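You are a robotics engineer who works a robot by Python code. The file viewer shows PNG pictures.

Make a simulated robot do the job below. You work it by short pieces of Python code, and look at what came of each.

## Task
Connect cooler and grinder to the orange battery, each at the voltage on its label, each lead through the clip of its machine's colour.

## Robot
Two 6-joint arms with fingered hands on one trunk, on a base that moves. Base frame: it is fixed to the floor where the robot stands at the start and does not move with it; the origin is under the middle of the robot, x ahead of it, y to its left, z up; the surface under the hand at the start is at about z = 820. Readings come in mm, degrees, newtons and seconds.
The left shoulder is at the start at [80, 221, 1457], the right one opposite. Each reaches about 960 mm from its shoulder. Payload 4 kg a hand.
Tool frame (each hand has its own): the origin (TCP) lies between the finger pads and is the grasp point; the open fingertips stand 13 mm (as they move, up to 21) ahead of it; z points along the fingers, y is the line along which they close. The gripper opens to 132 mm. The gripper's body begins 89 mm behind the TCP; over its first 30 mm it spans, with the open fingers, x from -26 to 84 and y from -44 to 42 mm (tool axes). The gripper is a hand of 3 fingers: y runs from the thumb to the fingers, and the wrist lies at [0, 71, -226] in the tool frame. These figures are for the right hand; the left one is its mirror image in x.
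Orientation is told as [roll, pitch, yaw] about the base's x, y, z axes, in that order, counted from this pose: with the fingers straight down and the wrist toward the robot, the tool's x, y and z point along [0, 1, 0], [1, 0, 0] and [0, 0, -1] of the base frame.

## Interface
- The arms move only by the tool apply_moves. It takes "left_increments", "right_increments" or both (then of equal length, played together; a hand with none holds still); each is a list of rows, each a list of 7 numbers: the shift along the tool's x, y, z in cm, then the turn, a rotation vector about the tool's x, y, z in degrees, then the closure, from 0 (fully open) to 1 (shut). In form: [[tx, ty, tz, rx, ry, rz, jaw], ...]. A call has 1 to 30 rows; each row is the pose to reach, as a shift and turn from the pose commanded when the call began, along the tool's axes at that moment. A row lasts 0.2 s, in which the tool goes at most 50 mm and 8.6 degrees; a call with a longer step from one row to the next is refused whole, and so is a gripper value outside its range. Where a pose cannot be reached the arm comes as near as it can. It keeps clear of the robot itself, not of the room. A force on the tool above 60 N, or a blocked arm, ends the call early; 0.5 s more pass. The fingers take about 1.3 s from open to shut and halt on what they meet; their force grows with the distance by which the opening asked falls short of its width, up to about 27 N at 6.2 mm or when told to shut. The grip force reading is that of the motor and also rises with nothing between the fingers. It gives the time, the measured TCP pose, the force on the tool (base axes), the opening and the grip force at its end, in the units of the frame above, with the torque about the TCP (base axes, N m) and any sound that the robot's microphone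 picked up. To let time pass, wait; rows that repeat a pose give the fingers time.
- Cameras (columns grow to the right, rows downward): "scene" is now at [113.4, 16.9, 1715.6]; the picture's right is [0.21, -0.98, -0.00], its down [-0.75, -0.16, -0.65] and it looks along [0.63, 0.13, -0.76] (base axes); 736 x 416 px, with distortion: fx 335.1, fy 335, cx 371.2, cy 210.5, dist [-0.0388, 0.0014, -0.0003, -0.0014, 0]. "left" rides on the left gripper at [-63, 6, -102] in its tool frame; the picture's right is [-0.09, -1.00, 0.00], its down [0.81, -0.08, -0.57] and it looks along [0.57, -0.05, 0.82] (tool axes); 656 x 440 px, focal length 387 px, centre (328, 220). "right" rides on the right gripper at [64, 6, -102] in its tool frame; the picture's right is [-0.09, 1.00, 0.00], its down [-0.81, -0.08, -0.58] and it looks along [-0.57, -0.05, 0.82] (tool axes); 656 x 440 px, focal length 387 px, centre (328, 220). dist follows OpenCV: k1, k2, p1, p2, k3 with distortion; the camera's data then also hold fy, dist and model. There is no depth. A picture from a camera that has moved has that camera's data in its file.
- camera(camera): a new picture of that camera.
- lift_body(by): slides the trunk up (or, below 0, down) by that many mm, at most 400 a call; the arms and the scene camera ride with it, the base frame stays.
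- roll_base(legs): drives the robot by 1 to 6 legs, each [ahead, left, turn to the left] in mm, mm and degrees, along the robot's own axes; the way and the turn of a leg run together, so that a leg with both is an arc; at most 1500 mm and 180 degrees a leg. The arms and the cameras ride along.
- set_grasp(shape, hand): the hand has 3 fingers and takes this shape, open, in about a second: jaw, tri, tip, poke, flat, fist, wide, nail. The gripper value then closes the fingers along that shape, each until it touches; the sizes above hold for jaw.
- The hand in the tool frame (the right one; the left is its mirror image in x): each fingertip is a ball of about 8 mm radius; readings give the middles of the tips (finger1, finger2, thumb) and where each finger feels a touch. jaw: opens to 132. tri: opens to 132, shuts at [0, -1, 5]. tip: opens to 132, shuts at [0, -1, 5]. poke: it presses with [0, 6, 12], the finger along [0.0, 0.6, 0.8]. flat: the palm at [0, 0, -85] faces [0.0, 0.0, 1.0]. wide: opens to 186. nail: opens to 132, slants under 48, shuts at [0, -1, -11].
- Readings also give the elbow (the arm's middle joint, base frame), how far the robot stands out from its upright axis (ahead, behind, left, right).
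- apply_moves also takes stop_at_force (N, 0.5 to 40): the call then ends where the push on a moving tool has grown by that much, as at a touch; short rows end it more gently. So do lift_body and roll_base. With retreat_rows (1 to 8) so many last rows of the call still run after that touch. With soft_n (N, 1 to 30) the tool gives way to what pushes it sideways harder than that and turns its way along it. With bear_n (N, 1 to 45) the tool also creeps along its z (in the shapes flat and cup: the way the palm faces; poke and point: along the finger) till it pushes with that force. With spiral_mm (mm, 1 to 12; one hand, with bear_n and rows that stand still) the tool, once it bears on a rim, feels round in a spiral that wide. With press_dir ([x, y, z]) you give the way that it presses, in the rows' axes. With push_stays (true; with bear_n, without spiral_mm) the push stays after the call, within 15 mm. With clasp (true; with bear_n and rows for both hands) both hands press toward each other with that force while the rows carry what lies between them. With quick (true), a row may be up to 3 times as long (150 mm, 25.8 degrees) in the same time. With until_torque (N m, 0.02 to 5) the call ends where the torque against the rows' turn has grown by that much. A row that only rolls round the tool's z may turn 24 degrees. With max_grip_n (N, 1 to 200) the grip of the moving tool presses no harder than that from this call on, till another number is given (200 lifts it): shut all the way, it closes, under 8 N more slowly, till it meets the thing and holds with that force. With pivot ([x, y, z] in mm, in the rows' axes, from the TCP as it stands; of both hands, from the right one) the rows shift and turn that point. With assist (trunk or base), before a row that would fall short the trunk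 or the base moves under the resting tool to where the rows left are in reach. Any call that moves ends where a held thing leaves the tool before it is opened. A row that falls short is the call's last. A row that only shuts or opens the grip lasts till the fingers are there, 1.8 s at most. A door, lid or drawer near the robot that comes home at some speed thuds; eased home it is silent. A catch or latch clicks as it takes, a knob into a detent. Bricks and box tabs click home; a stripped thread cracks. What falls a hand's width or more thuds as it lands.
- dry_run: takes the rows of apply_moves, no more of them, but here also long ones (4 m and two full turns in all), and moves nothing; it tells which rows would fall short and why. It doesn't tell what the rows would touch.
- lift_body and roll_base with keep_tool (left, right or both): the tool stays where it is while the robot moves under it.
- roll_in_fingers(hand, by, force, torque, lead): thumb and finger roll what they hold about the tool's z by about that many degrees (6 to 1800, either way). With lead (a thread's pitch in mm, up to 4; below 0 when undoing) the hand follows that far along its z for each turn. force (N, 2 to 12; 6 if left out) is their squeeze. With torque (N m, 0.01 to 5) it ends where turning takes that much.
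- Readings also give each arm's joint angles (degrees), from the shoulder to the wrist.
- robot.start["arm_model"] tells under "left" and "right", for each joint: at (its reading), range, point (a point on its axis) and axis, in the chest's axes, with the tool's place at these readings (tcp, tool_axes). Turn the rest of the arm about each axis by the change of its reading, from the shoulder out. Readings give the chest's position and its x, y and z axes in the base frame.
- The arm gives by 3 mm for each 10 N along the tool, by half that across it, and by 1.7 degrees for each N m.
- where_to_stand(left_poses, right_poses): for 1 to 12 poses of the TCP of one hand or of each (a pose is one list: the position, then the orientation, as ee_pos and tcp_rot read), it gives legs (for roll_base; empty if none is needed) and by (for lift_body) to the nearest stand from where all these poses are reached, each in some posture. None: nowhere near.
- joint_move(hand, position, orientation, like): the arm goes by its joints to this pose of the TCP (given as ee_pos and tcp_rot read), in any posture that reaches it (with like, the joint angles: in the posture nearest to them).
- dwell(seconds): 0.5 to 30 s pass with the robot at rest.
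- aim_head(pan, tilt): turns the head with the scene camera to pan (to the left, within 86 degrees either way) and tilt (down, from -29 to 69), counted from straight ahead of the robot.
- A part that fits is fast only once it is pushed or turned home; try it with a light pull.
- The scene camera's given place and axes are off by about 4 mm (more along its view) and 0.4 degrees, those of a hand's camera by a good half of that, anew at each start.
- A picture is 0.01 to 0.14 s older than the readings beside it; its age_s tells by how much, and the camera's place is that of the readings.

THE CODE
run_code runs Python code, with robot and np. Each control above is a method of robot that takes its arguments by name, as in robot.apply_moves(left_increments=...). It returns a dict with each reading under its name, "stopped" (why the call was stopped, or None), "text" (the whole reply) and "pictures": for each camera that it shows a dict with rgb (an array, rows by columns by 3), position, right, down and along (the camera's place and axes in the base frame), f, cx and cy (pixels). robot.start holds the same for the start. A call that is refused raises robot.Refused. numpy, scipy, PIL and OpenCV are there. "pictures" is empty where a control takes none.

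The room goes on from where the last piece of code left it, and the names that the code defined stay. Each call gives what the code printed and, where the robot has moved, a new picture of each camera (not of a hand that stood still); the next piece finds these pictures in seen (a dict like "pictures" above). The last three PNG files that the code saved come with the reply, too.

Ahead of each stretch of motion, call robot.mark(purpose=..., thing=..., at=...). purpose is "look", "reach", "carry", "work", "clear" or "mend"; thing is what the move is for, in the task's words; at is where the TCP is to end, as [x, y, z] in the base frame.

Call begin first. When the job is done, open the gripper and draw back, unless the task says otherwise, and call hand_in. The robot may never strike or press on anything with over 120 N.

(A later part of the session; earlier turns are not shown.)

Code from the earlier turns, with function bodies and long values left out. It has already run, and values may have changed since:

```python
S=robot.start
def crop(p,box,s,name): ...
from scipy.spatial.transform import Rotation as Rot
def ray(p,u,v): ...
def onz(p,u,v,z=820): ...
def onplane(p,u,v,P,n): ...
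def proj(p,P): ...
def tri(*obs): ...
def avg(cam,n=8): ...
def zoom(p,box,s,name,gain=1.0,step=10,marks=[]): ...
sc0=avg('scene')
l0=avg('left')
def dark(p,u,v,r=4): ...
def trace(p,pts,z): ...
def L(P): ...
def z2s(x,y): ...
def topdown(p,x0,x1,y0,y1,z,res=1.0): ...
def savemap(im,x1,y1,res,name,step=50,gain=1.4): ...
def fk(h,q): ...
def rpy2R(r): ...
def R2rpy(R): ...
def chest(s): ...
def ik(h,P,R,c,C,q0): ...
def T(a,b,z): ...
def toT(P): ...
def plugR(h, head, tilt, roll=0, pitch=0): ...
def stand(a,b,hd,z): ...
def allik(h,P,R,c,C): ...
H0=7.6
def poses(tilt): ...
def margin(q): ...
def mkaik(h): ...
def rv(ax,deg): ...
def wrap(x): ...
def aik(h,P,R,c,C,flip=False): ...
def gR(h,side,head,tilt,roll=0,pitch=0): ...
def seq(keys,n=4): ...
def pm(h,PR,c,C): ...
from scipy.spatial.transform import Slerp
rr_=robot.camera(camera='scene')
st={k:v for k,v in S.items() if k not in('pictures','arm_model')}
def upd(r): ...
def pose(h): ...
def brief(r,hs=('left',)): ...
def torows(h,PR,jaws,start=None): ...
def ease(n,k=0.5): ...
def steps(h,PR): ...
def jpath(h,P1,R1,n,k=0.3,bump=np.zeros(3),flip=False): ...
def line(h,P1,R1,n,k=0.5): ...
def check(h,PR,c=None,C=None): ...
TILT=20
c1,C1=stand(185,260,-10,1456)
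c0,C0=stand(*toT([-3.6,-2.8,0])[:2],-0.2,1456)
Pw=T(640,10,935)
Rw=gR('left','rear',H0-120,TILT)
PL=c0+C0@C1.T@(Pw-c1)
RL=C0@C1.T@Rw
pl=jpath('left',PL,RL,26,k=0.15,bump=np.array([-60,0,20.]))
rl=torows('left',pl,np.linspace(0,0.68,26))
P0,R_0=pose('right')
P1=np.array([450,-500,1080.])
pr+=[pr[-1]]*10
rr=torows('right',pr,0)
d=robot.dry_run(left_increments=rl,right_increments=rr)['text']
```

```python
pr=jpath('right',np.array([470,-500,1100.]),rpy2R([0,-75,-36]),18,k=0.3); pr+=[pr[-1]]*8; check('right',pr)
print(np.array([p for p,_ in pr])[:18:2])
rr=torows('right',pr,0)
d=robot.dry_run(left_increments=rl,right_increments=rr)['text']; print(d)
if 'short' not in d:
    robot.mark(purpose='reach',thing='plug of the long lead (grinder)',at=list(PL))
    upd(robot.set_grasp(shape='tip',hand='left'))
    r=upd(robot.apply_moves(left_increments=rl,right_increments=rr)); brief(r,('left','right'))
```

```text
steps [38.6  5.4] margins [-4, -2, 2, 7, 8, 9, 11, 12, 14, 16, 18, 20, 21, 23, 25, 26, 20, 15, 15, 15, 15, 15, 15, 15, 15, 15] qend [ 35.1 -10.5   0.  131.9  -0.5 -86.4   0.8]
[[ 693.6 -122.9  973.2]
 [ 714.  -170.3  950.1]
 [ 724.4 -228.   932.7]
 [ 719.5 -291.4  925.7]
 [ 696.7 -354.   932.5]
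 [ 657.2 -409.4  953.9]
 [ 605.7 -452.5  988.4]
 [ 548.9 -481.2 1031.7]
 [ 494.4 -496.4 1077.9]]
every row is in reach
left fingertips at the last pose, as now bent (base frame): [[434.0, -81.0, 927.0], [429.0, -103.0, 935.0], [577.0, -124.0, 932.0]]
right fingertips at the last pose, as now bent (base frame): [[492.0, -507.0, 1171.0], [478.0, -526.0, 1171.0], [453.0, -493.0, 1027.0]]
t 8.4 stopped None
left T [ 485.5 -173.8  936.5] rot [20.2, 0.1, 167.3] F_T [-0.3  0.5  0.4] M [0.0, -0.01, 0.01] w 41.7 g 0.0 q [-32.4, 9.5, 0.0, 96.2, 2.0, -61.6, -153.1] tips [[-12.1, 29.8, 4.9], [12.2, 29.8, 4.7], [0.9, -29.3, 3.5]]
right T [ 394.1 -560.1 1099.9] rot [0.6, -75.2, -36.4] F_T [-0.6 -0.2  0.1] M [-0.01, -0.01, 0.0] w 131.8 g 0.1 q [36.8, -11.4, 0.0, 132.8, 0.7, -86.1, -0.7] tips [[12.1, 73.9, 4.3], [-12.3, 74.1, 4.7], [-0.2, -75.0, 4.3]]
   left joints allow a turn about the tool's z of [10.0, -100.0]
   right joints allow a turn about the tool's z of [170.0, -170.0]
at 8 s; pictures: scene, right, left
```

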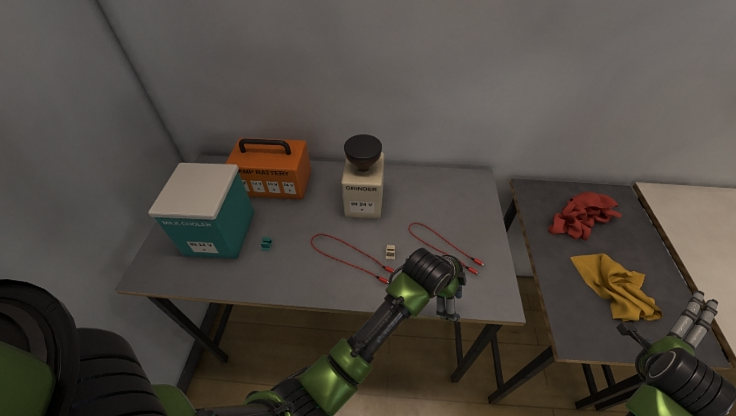

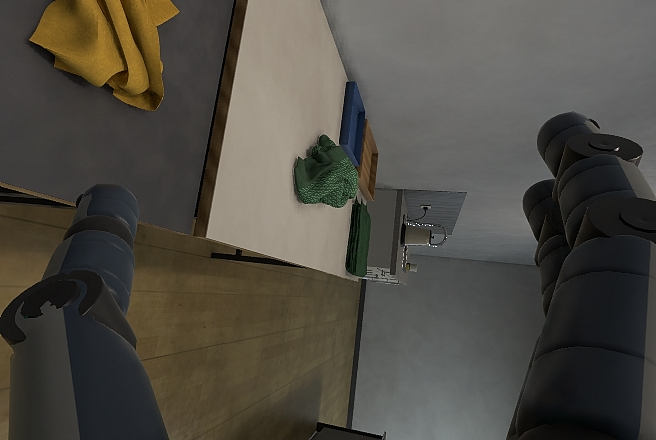

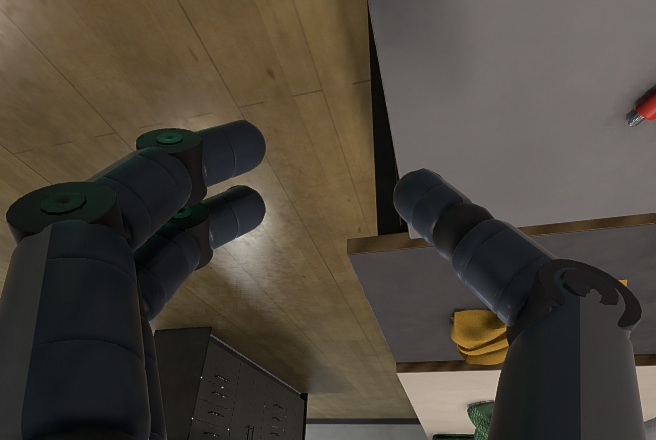

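```python
sc1=avg('scene',10); l1=avg('left',4)
savemap(topdown(sc1,450.,1050.,-260.,760.,823.,0.7),1050,760,0.7,'a.png')
tg=T(185,260,0)[:2]-np.array(st['robot x, y, heading'][:2]); th=np.radians(-9.8)
leg=Rot.from_euler('z',-(np.radians(-0.2)+th/2)).as_matrix()[:2,:2]@tg; print(leg)
robot.mark(purpose='reach',thing='plug of the long lead (grinder)',at=list(Pw))
r=upd(robot.roll_base(legs=[[float(leg[0]),float(leg[1]),-9.8]])); brief(r); print(r['robot x, y, heading'],r['chest position'])
```

```text
[126.7 297.4]
t 11.1 stopped None
left T [638.9  12.  936.2] rot [20.2, -0.1, 157.7] F_T [ 0.5 -0.4  0.3] M [-0.03, 0.0, 0.02] w 41.7 g 0.1 q [-32.4, 9.6, 0.0, 96.1, 2.0, -61.6, -153.1] tips [[-12.1, 29.8, 4.9], [12.2, 29.8, 4.7], [0.9, -29.3, 3.5]]
[150.5, 285.8, -9.8] [155.9, 285.9, 1456.6]
at 11 s; pictures: scene, right, left, a.png
```

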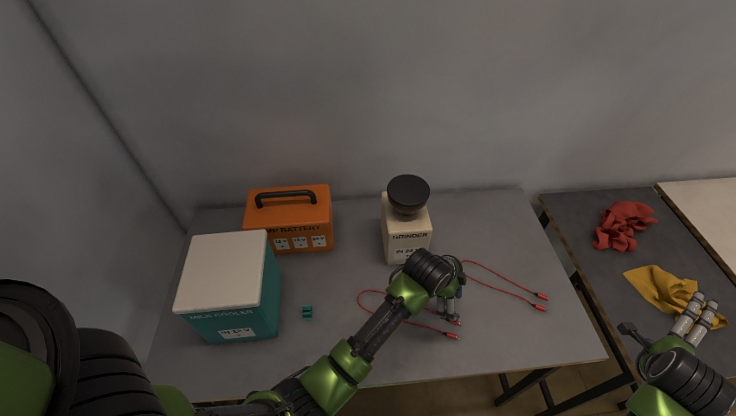

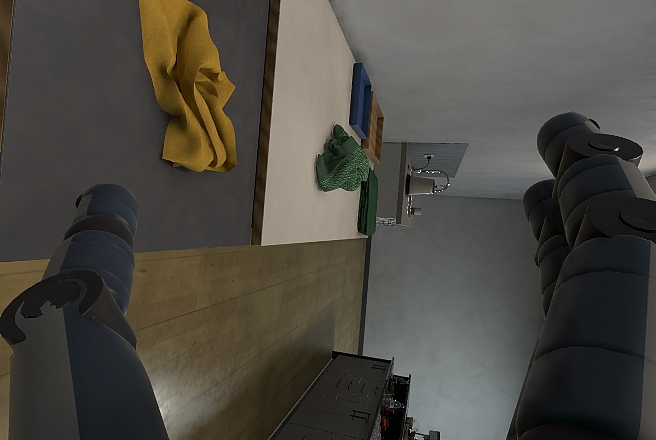

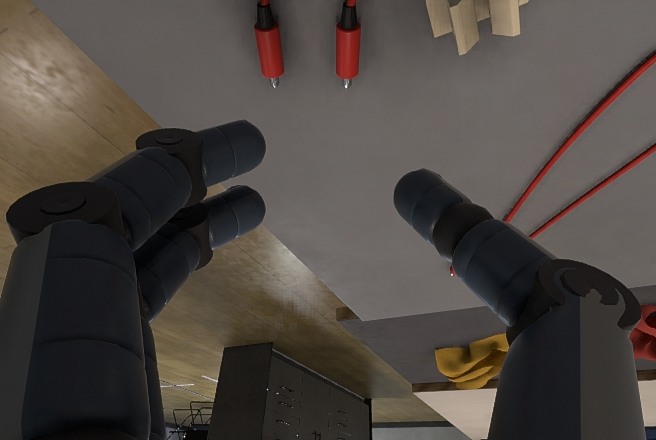

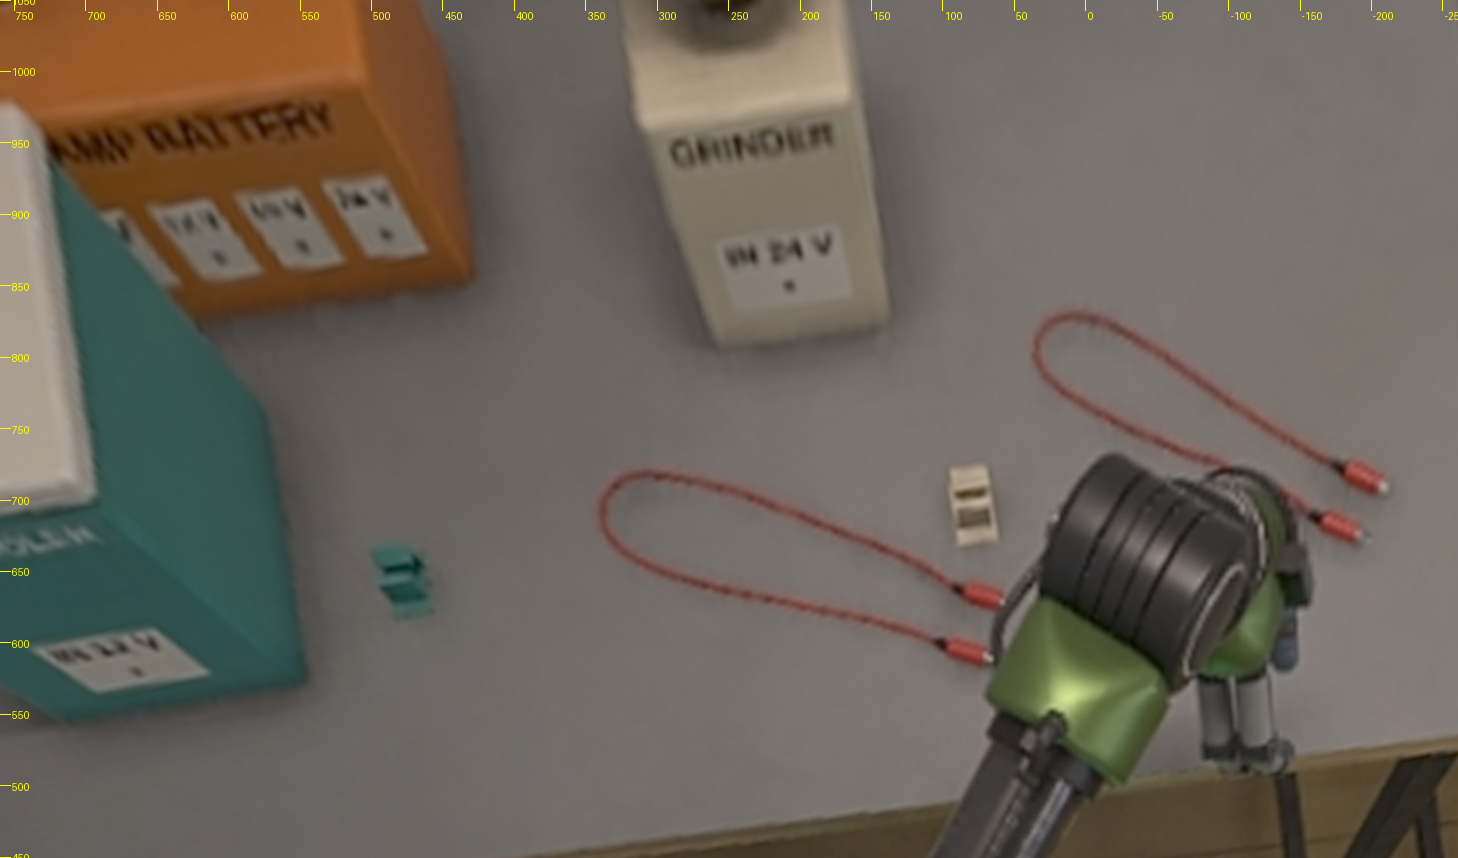

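```python
sc2=avg('scene',10); l2=avg('left',8)
zoom(l2,(240,0,380,100),10,'a.png',1.5)
zoom(l2,(410,0,540,70),10,'b.png',1.5)
zoom(sc2,(170,170,450,350),5.5,'c.png',1.4)
print(l2['position'],l2['along'])
```

```text
[ 662.3  185.5 1011.7] [-0.3 -0.8 -0.6]
at 11 s; pictures: a.png, b.png, c.png
```

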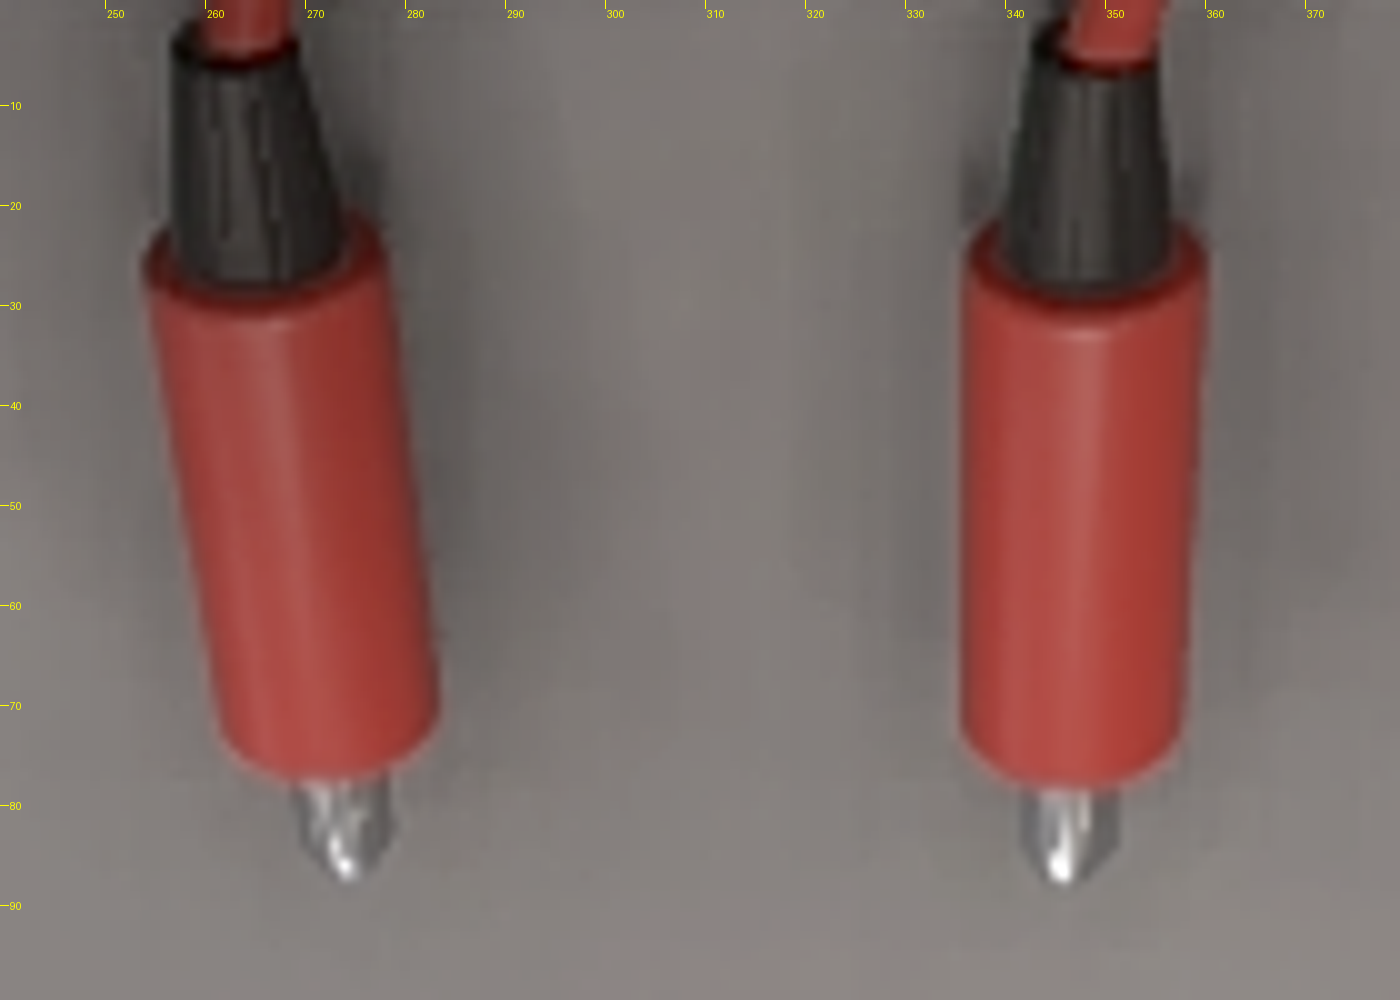

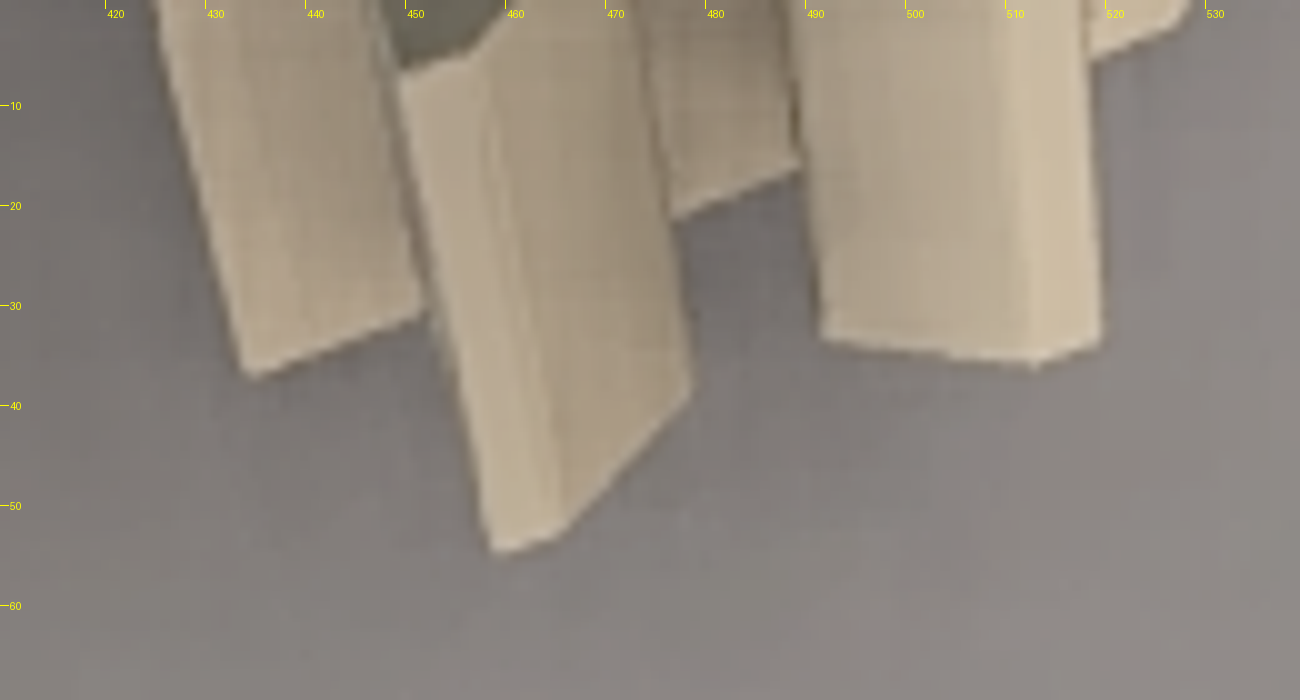

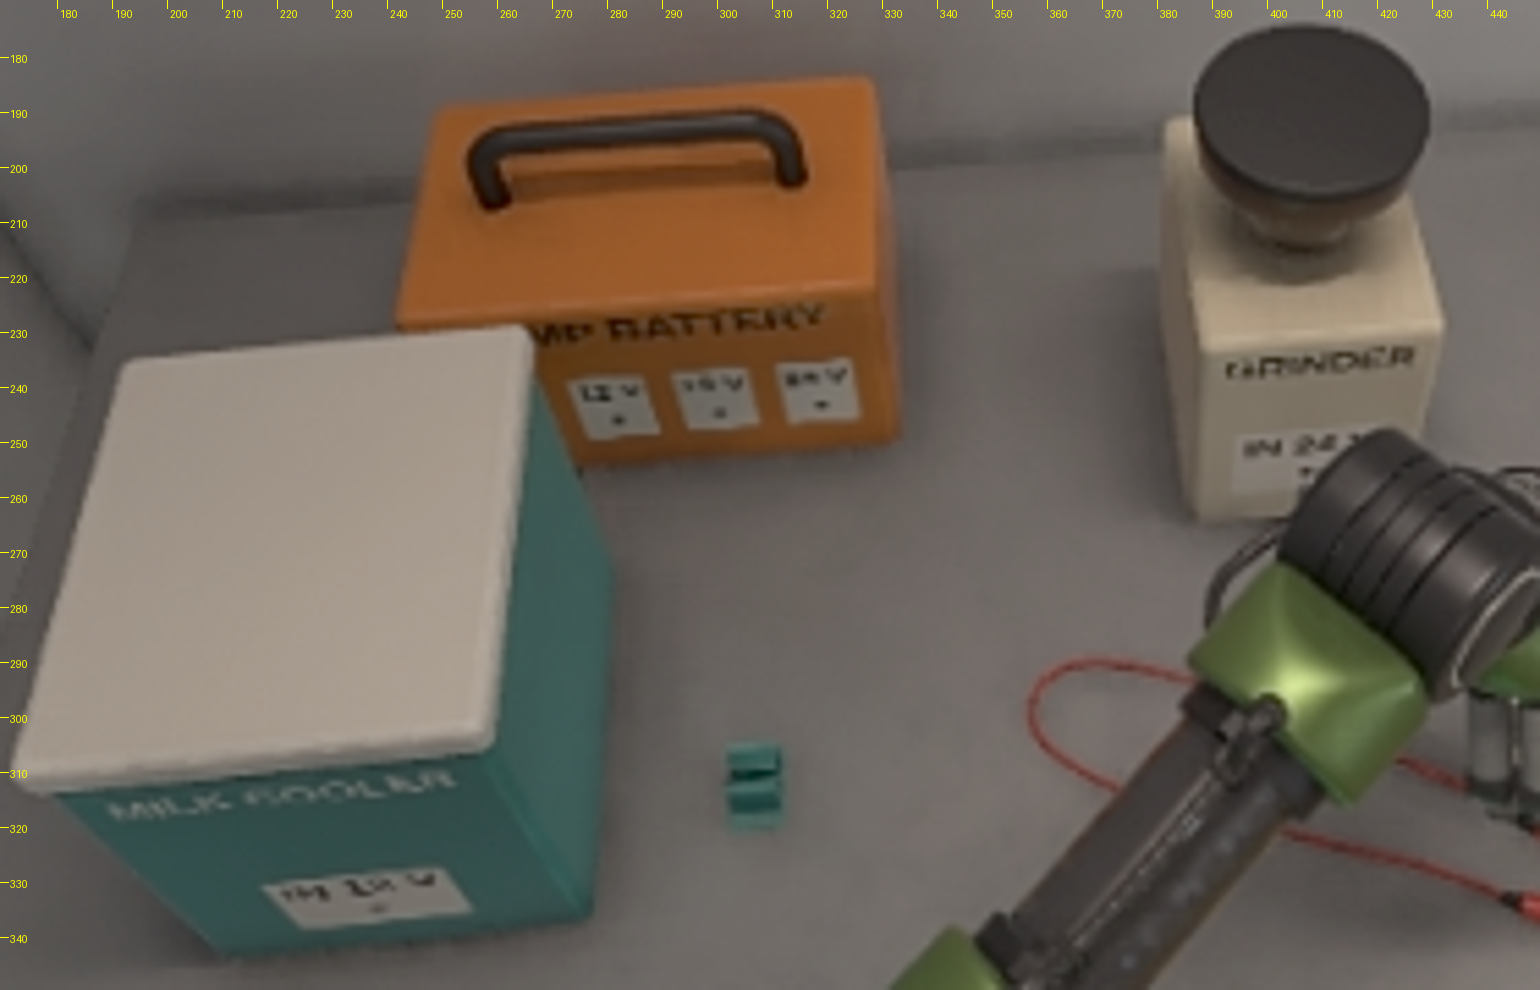

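```python
p1px=[(349,3),(347.8,25.8),(346.3,72),(345.6,88)]; p2px=[(262.6,3),(265.5,25.3),(272.3,71.2),(274.3,88)]
print('tri p1 tip',[toT(x) if i==0 else x for i,x in enumerate(tri((l2,*p1px[3]),(sc0,395,272)))])
print('tri p2 tip',[toT(x) if i==0 else x for i,x in enumerate(tri((l2,*p2px[3]),(sc0,390,283)))])
print('tri p1 rear',[toT(x) if i==0 else x for i,x in enumerate(tri((l2,*p1px[0]),(sc0,382.3,266.4)))])
print('tri p2 rear',[toT(x) if i==0 else x for i,x in enumerate(tri((l2,*p2px[0]),(sc0,375.8,276.8),(sc2,442.6,333)))])
for z in (822,826):
  for px in (p1px,p2px):
    P=toT(np.array([onz(l2,*q,z) for q in px])); d=P[2]-P[1]; print(z,P.tolist(),np.linalg.norm(np.diff(P,axis=0),axis=1),np.degrees(np.arctan2(d[1],d[0])))
  print('dia',np.linalg.norm(onz(l2,335.6,50,z)-onz(l2,358.9,50,z)),'pin',np.linalg.norm(onz(l2,341.3,81,z)-onz(l2,351.2,81,z)),'cord',np.linalg.norm(onz(l2,259.5,2,z)-onz(l2,268,2,z)))
print('clip base',toT(onz(l2,434,37,821.5)),toT(onz(l2,527,2,821.5)),toT(onz(l2,425,0,821.5)))
for z in (832,835,838): print('throat',z,toT(onz(l2,478.5,39,z)),toT(onz(l2,491.5,33,z)),toT(onz(l2,473.5,0,z)),toT(onz(l2,488.5,0,z)))
for z in (840,843): print('top',z,toT(onz(l2,458.5,55,z)),toT(onz(l2,519.5,34,z)),toT(onz(l2,449.3,7,z)))
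socks={}
for n,a,b,c_ in [('gr',(361.3,209.3),(300.5,41),(407,255.3)),('24',(289.3,190),(258.3,318.5),(319,243)),('19',(273.5,189.2),(264.3,355.3),(300.5,244.5)),('12',(258,188.4),(269.3,388),(282,245.8))]:
    A=dark(sc1,*a,2);B=dark(l0,*b,7 if n=='gr' else 4);C_=dark(sc2,*c_,2)
    X,e=tri((sc1,*A),(l0,*B),(sc2,*C_)); socks[n]=X; print(n,toT(X),e)
X,e=tri((sc1,*dark(sc1,203,249,2)),(sc2,*dark(sc2,238.3,334.6,2))); print('cool',toT(X),e); socks['cool']=X
print('cooler lid FR',toT(tri((sc1,212.5,215),(sc2,258.5,303.5))[0]),'BR',toT(tri((sc1,235.8,163.8),(sc2,265.5,228.5))[0]))
print('bat top FR',toT(tri((sc1,295.5,169.5),(sc2,328.5,221.5))[0]),'BR',toT(tri((sc1,305,140),(sc2,328,183.3))[0]),'BL',toT(tri((sc1,238,137),(sc2,249,188.7))[0]))
print('gr top FR',toT(tri((sc1,381,185.5),(sc2,431,229))[0]),'hopper',toT(tri((sc1,363,146),(sc2,408,189.5))[0]))
print('handle feet',toT(tri((sc1,242.5,151),(sc2,259.5,206))[0]),toT(tri((sc1,287.5,153),(sc2,313.5,202))[0]),'mid',toT(tri((sc1,261.5,141),(sc2,283.5,193.8))[0]))
print('tealclip',toT(tri((sc1,265.5,242),(sc2,306.5,310.5),(l0,461,399))[0]))
```

```text
tri p1 tip [array([627.4, -29.8, 826.5]), [0.9, 0.9]]
tri p2 tip [array([589.8, -15.5, 825. ]), [1.8, 1.8]]
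tri p1 rear [array([646.2,  10. , 822.3]), [1.4, 1.4]]
tri p2 rear [array([607.8,  26.4, 822.8]), [1.8, 1.5, 2.0]]
822 [[645.4991598008614, 11.220909257914938, 822.0], [640.7556523545159, 1.2711117209090017, 822.0], [630.0231894527794, -22.43803495778655, 822.0], [625.6341942714367, -31.881950621905258, 822.0]] [11.  26.  10.4] -114.35492339021901
822 [[607.7669850170012, 28.02385713175149, 822.0], [603.1468155620757, 18.210712309661826, 822.0], [592.5093360648949, -5.475633174345155, 822.0], [587.7451329936218, -15.387437819805347, 822.0]] [10.8 26.  11. ] -114.18473110861638
dia 12.243749466271074 pin 5.597985292351057 cord 4.083796554705751
826 [[646.2480570681347, 13.0143972113457, 826.0], [641.6045708647273, 3.2744003604126313, 826.0], [631.0984118723579, -19.93481702616494, 826.0], [626.8019627148708, -29.17959899151467, 826.0]] [10.8 25.5 10.2] -114.35492339021916
826 [[609.3115000973237, 29.46303938409978, 826.0], [604.7887511896819, 19.856813799165394, 826.0], [594.3755727889097, -3.3300831770080097, 826.0], [589.7118273469728, -13.032888251662504, 826.0]] [10.6 25.4 10.8] -114.18473110861635
dia 11.985578681531585 pin 5.479946593513978 cord 3.997685926245986
clip base [678.4 -22.1 821.5] [721.7 -22.5 821.5] [678.6  -2.3 821.5]
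throat 832 [697.8 -25.1 832. ] [703.7 -24.5 832. ] [698.2  -5.5 832. ] [704.2  -8.2 832. ]
throat 835 [697.5 -23.1 835. ] [703.3 -22.4 835. ] [697.9  -3.8 835. ] [703.8  -6.4 835. ]
throat 838 [697.2 -21.  838. ] [703.  -20.4 838. ] [697.6  -2.1 838. ] [703.4  -4.7 838. ]
top 840 [687.3 -24.1 840. ] [714.1 -24.6 840. ] [687.6   0.2 840. ]
top 843 [687.2 -22.  843. ] [713.5 -22.5 843. ] [687.5   1.9 843. ]
gr [820.7  89.8 882.6] [2.7, 3.3, 0.8]
24 [897.6 349.5 871.9] [1.3, 0.4, 1.0]
19 [897.7 405.5 871.2] [1.1, 0.8, 0.9]
12 [898.3 461.4 870.8] [1.3, 0.8, 1.0]
cool [631.9 551.  871.3] [0.9, 0.9]
cooler lid FR [ 628.   455.1 1048.5] BR [ 831.4  463.4 1044.9]
bat top FR [905.  312.1 963.7] BR [1056.9  311.6  966.9] BL [1050.6  554.9  972.6]
gr top FR [846.4  27.  969.7] hopper [ 914.5   88.4 1065.6]
handle feet [978.  514.6 969.9] [978.1 355.3 970.4] mid [ 973.6  433.4 1019.9]
tealclip [699.3 387.1 837.4]
at 11 s; pictures: none, as the robot has not moved
```

```python
def hdg(deg): return np.array([np.cos(np.radians(deg)),np.sin(np.radians(deg)),0])
def mv(h,PR,jaws,**kw):
    rows=torows(h,PR,jaws); r=upd(robot.apply_moves(**{h+'_increments':rows},**kw)); brief(r,(h,)); return r
def cl(w): return 1-(w+0.5)/132
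front=T(631.1,-19.9,826); hd1=H0-114.35
G=front-hdg(hd1)*22; Rg=gR('left','rear',hd1,5)
Pp=G.copy(); Pp[2]=852
PR=line('left',Pp,Rg,7); check('left',PR)
robot.mark(purpose='reach',thing='plug of the long lead (grinder)',at=[G[0],G[1],834])
r=mv('left',PR,np.linspace(0.69,cl(24),7))
l3=avg('left',6)
def tips(h,r=None):
    r=r or st; P,R=np.array(r[h+'_ee_pos']),rpy2R(r[h+'_tcp_rot']); return np.array([P+R@np.array(t) for t in r[h+'_fingertips']])
mk=[proj(l3,t) for t in tips('left')]+[proj(l3,front-hdg(hd1)*s) for s in (-10.5,0,26,36.5)]
zoom(l3,(180,0,480,260),4.5,'a.png',1.6,marks=mk); print(mk)
```

```text
steps [15.1  2.9] margins [20, 22, 24, 26, 29, 31, 33] qend [ -40.3   15.     0.    76.5  -20.8  -56.5 -138.8]
t 13.0 stopped None
left T [641.4  -2.4 853.2] rot [5.1, 0.1, 163.3] F_T [-0.   0.4 -0.9] M [0.0, -0.02, 0.02] w 23.2 g 0.1 q [-40.8, 14.6, 0.0, 77.5, -21.1, -56.9, -138.3] tips [[-12.7, 19.6, 5.0], [12.1, 19.7, 5.5], [-0.1, -20.1, 4.3]]
   left joints allow a turn about the tool's z of [20.0, -320.0]
[array([276.4, 145.2]), array([275., 213.]), array([400. , 193.4]), array([323.6, 215.4]), array([325.9, 195. ]), array([332.5, 135.9]), array([335.7, 107.6])]
at 13 s; pictures: scene, left, a.png
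```

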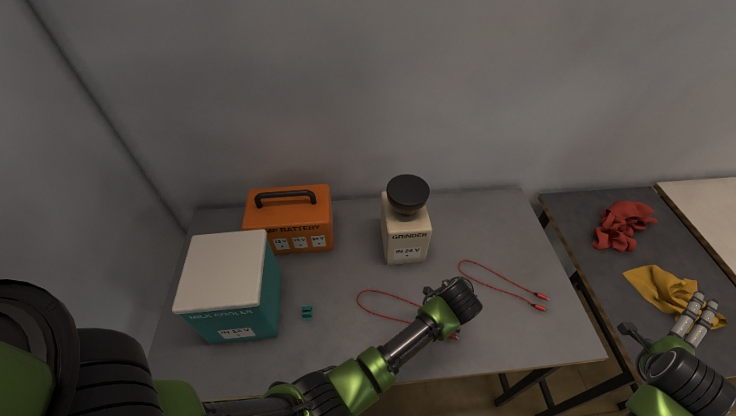

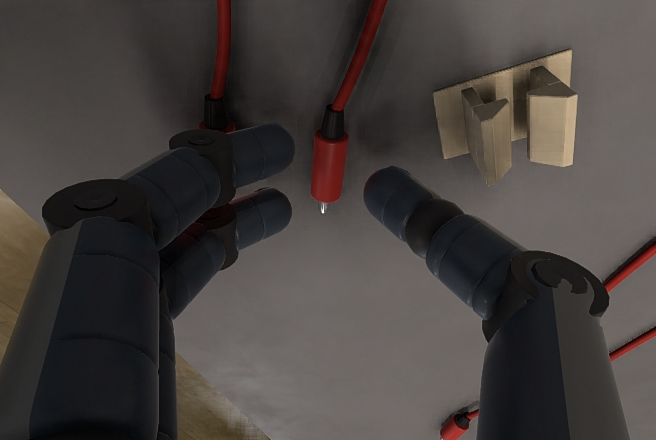

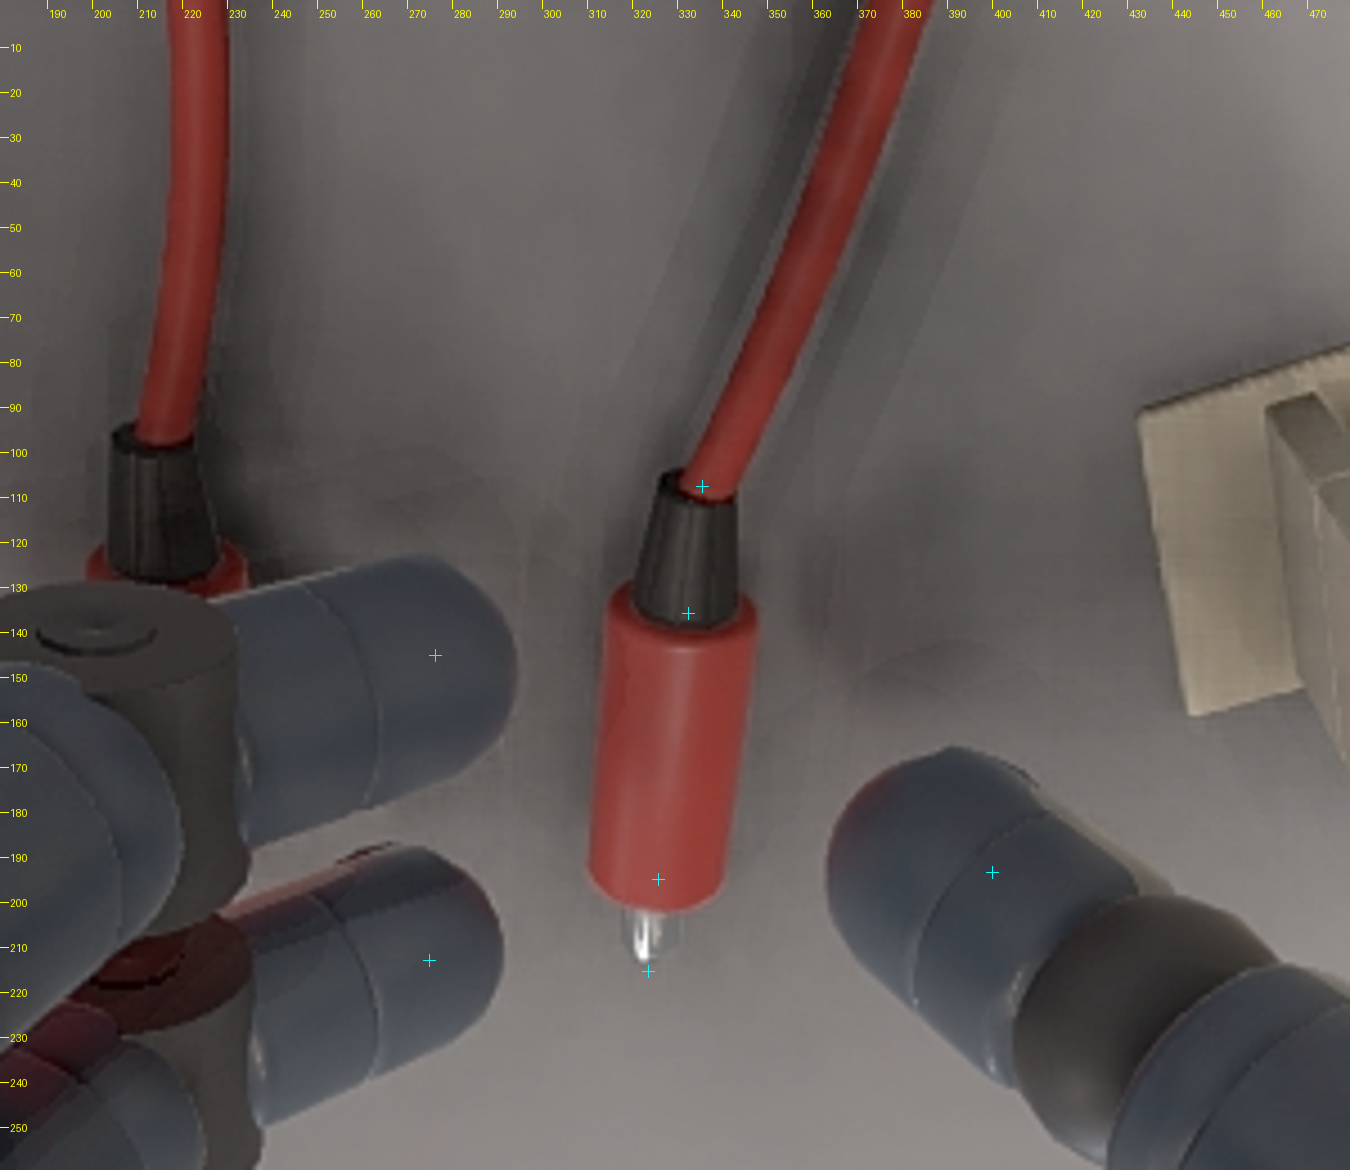

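```python
CAL={'left':np.array([2.8,0,0]),'right':np.zeros(3)}
def fix(p,h='left'):
    q=dict(p); c=CAL[h]; q['position']=np.array(p['position'])+c[0]*np.array(p['right'])+c[1]*np.array(p['down'])+c[2]*np.array(p['along']); return q
L2,L3=fix(l2),fix(l3)
q3=[(334.5,106.5),(331,134),(325.3,193),(323.5,214.5)]
for a,b in zip(p1px,q3):
    X,e=tri((L2,*a),(L3,*b)); print(toT(X),e,toT(onz(L3,*b,826)))
zoom(l3,(420,35,595,200),7,'a.png',1.6)
```

```text
[649.2  13.7 829. ] [0.5, 0.5] [648.6  13.  826. ]
[644.4   3.6 827.3] [0.7, 0.7] [644.2   3.8 826. ]
[629.2 -31.9 808.5] [0.2, 0.2] [633.9 -19.8 826. ]
[628.3 -33.  822. ] [0.1, 0.1] [629.5 -29.9 826. ]
at 13 s; pictures: a.png
```

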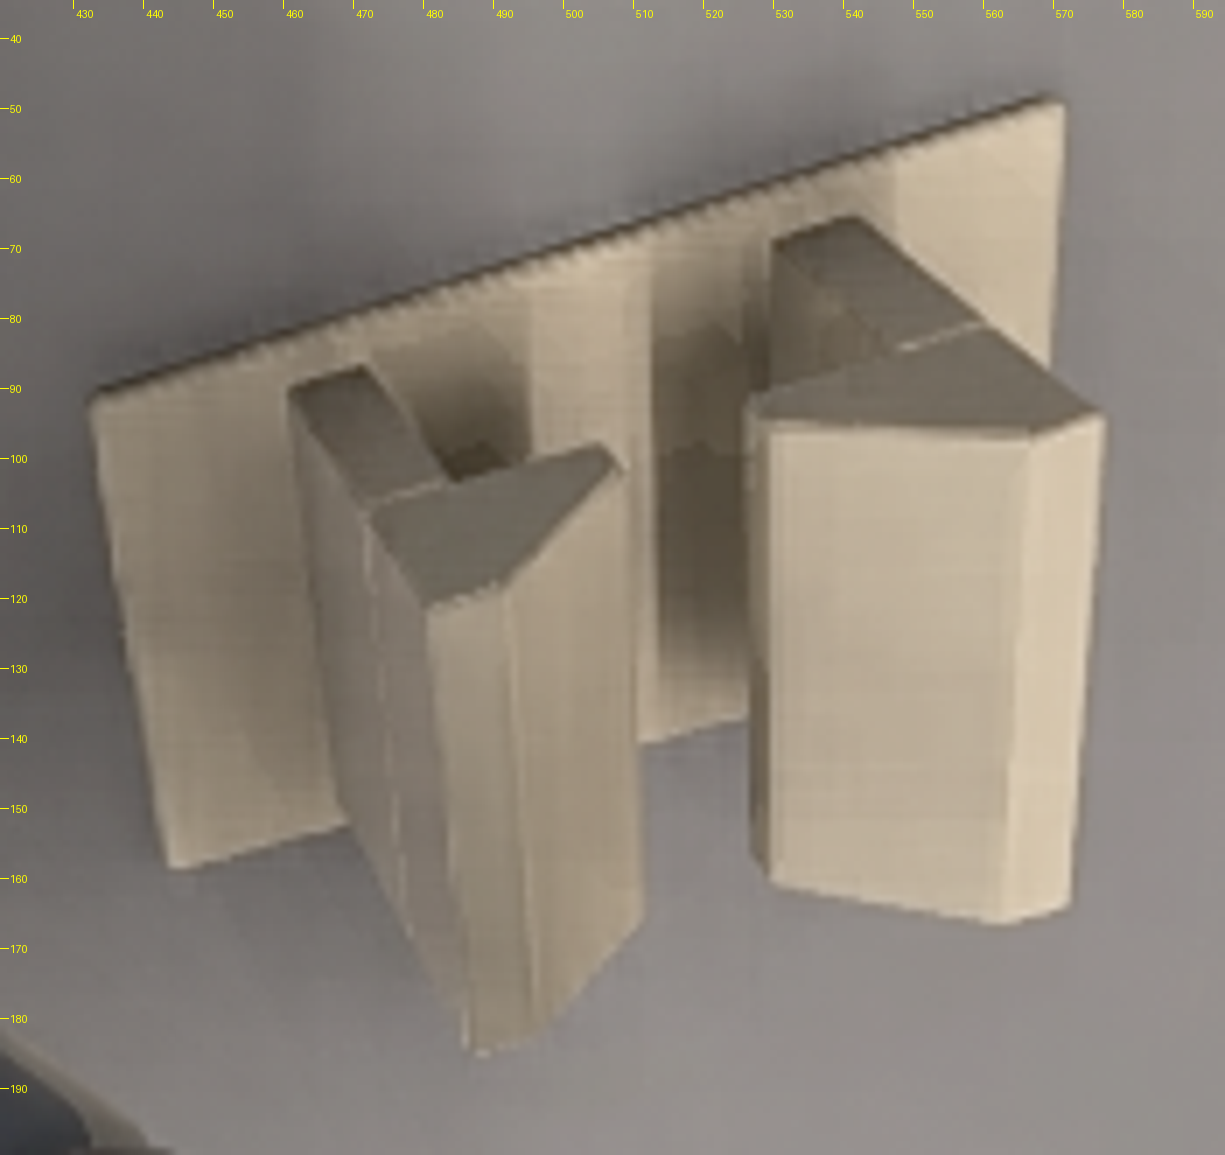

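```python
def totool(h,X): P,R=pose(h); return (np.array(X)-P)@R
Ph,Rh=pose('left')
for nm,uv,x in [('knuckle',(200,140),-21.5),('pip',(96,200),-23)]:
    print(nm,totool('left',onplane(L3,*uv,Ph+Rh[:,0]*x,Rh[:,0])))
print('clip base',[toT(onz(L3,*q,821.5)) for q in [(432.5,92),(571.5,49.5),(443.5,158.5)]])
for z in (834,836,838): print(z,[toT(onz(L3,*q,z)) for q in [(508,102),(529,94.5),(511.5,165),(530,160.5)]])
for z in (841,843): print(z,[toT(onz(L3,*q,z)) for q in [(480.5,121.5),(577,94),(486,185),(572,163.5)]])
print('foot',[toT(onz(L3,*q,821.5)) for q in [(461,90),(471.5,86.5),(530,69),(541.5,65.5)]])
front=T(633.9,-19.8,826); hd1=H0-113.6
G=front-hdg(hd1)*22; Rg=gR('left','rear',hd1,5)
P1=G.copy();P1[2]=842; P2=G.copy(); P2[2]=829
PR=line('left',P1,Rg,2,0)+[(P1+(P2-P1)*s,Rg) for s in np.linspace(0,1,7)[1:]]
robot.mark(purpose='reach',thing='plug of the long lead (grinder)',at=[G[0],G[1],834])
r=mv('left',PR,cl(20),stop_at_force=2.5)
```

```text
knuckle [-21.5  33.2 -14.3]
pip [-23.   42.5 -45.2]
clip base [array([680.8,   5.3, 821.5]), array([724.1,   4.9, 821.5]), array([680.6, -21.9, 821.5])]
834 [array([700.7,   0.5, 834. ]), array([706.9,   0.9, 834. ]), array([700.9, -23.6, 834. ]), array([707. , -23.7, 834. ])]
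836 [array([700.1,   1.6, 836. ]), array([706.1,   2. , 836. ]), array([700.3, -22. , 836. ]), array([706.2, -22.2, 836. ])]
838 [array([699.5,   2.7, 838. ]), array([705.4,   3.1, 838. ]), array([699.7, -20.5, 838. ]), array([705.5, -20.6, 838. ])]
841 [array([690.6,   0.7, 841. ]), array([717.2,   0.6, 841. ]), array([690.3, -23.7, 841. ]), array([717.2, -23.8, 841. ])]
843 [array([690.1,   1.9, 843. ]), array([716.3,   1.8, 843. ]), array([689.9, -22. , 843. ]), array([716.3, -22.2, 843. ])]
foot [array([689.9,   2.9, 821.5]), array([693.4,   3. , 821.5]), array([711.8,   2.8, 821.5]), array([715.3,   2.8, 821.5])]
t 14.9 stopped stopped in row 7 (left hand): the force on the tool changed by as much as was asked; the commanded pose now lies on the row's line, as far along as the tool got
left T [641.1   1.6 835.9] rot [5.0, 0.0, 163.8] F_T [0.5 0.2 0.2] M [0.0, 0.02, 0.01] w 20.9 g 0.1 q [-40.3, 14.5, 0.0, 74.9, -21.8, -54.6, -137.2] tips [[-11.5, 18.2, 4.8], [12.1, 18.3, 4.9], [-0.1, -20.1, 4.3]]
   left_touch [[-15.2, 18.0, 16.1], None, None]
   left joints allow a turn about the tool's z of [20.0, -320.0]
   stopped in row 7 (left hand) the force on the tool changed by as much as was asked; the commanded pose now lies on the row's line, as far along as the tool got
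at 15 s; pictures: scene, left
```

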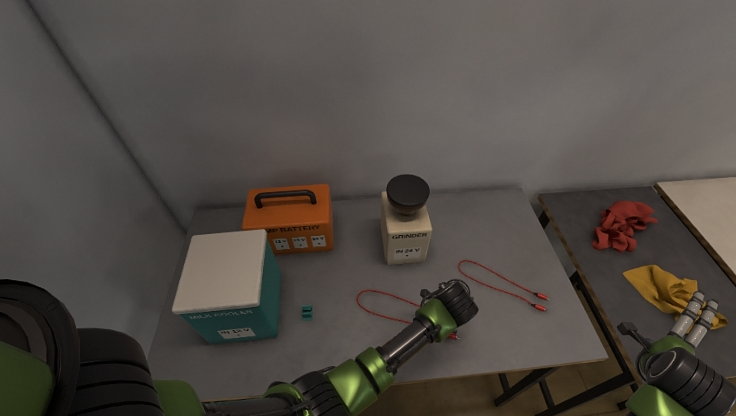

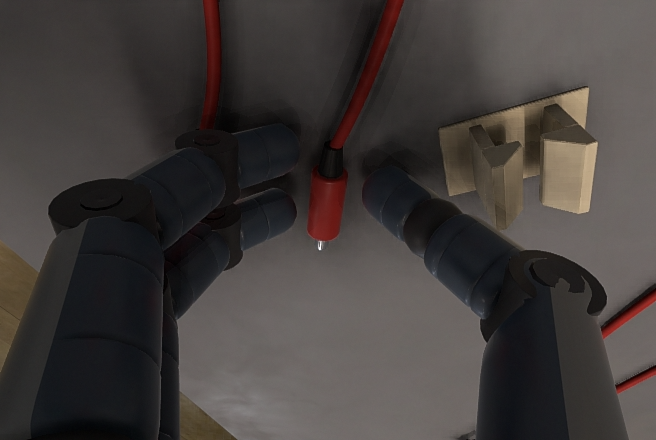

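```python
l4=avg('left',8); L4=fix(l4)
zoom(l4,(200,90,440,270),6,'a.png',2.0)
zoom(l4,(430,80,610,240),7,'b.png',1.6)
def redmask(p):
    a=p['rgb'].astype(float); return (a[...,0]-0.5*(a[...,1]+a[...,2]))/(a.sum(2)/3+10)
def edges(p,v,u0,u1):
    m=redmask(p)[v,u0:u1]; a=p['rgb'][v,u0:u1].astype(float); s=a[:,0]-0.5*(a[:,1]+a[:,2]); i=np.where(m>0.5*m.max())[0]; lo,hi=i[0],i[-1]
    bgL,bgR=s[max(lo-4,0)],s[min(hi+4,len(s)-1)]
    fl=np.clip((s[lo-2:lo+2]-bgL)/(s[lo+2]-bgL),0,1).sum(); fr=np.clip((s[hi-1:hi+3]-bgR)/(s[hi-2]-bgR),0,1).sum()
    return u0+lo+1.5-fl,u0+hi-1.5+fr
for p,vs,(u0,u1) in [(l2,(38,50,65),(325,372)),(l3,(150,170,188),(300,358)),(l4,(190,210,228),(299,356))]:
    for v in vs:
        a,b=edges(p,v,u0,u1); P=fix(p); o,d1=ray(P,a,v); _,d2=ray(P,b,v); ang=np.arccos(d1@d2); d=(d1+d2)/np.linalg.norm(d1+d2)
        X=o+d*6/np.sin(ang/2); print(round(b-a,2),toT(X),totool('left',X))
```

```text
23.42 [640.7  -6.  821.5] [ 5.8 -2.6 15. ]
22.74 [637.9 -12.2 821. ] [12.7 -2.6 16. ]
21.8 [633.9 -21.1 819.6] [22.2 -2.5 18.3]
33.09 [641.7  -2.5 825.4] [ 2.6 -2.1 10.7]
31.81 [638.1 -10.4 825.4] [11.2 -2.1 11.5]
30.51 [634.6 -18.5 824.7] [20.  -2.1 13. ]
35.05 [642.3  -3.9 825.4] [ 3.6 -3.3 10.8]
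33.64 [638.6 -11.8 825.5] [12.4 -3.1 11.5]
32.27 [635.1 -19.9 825.3] [21.1 -3.1 12.5]
at 15 s; pictures: a.png, b.png
```

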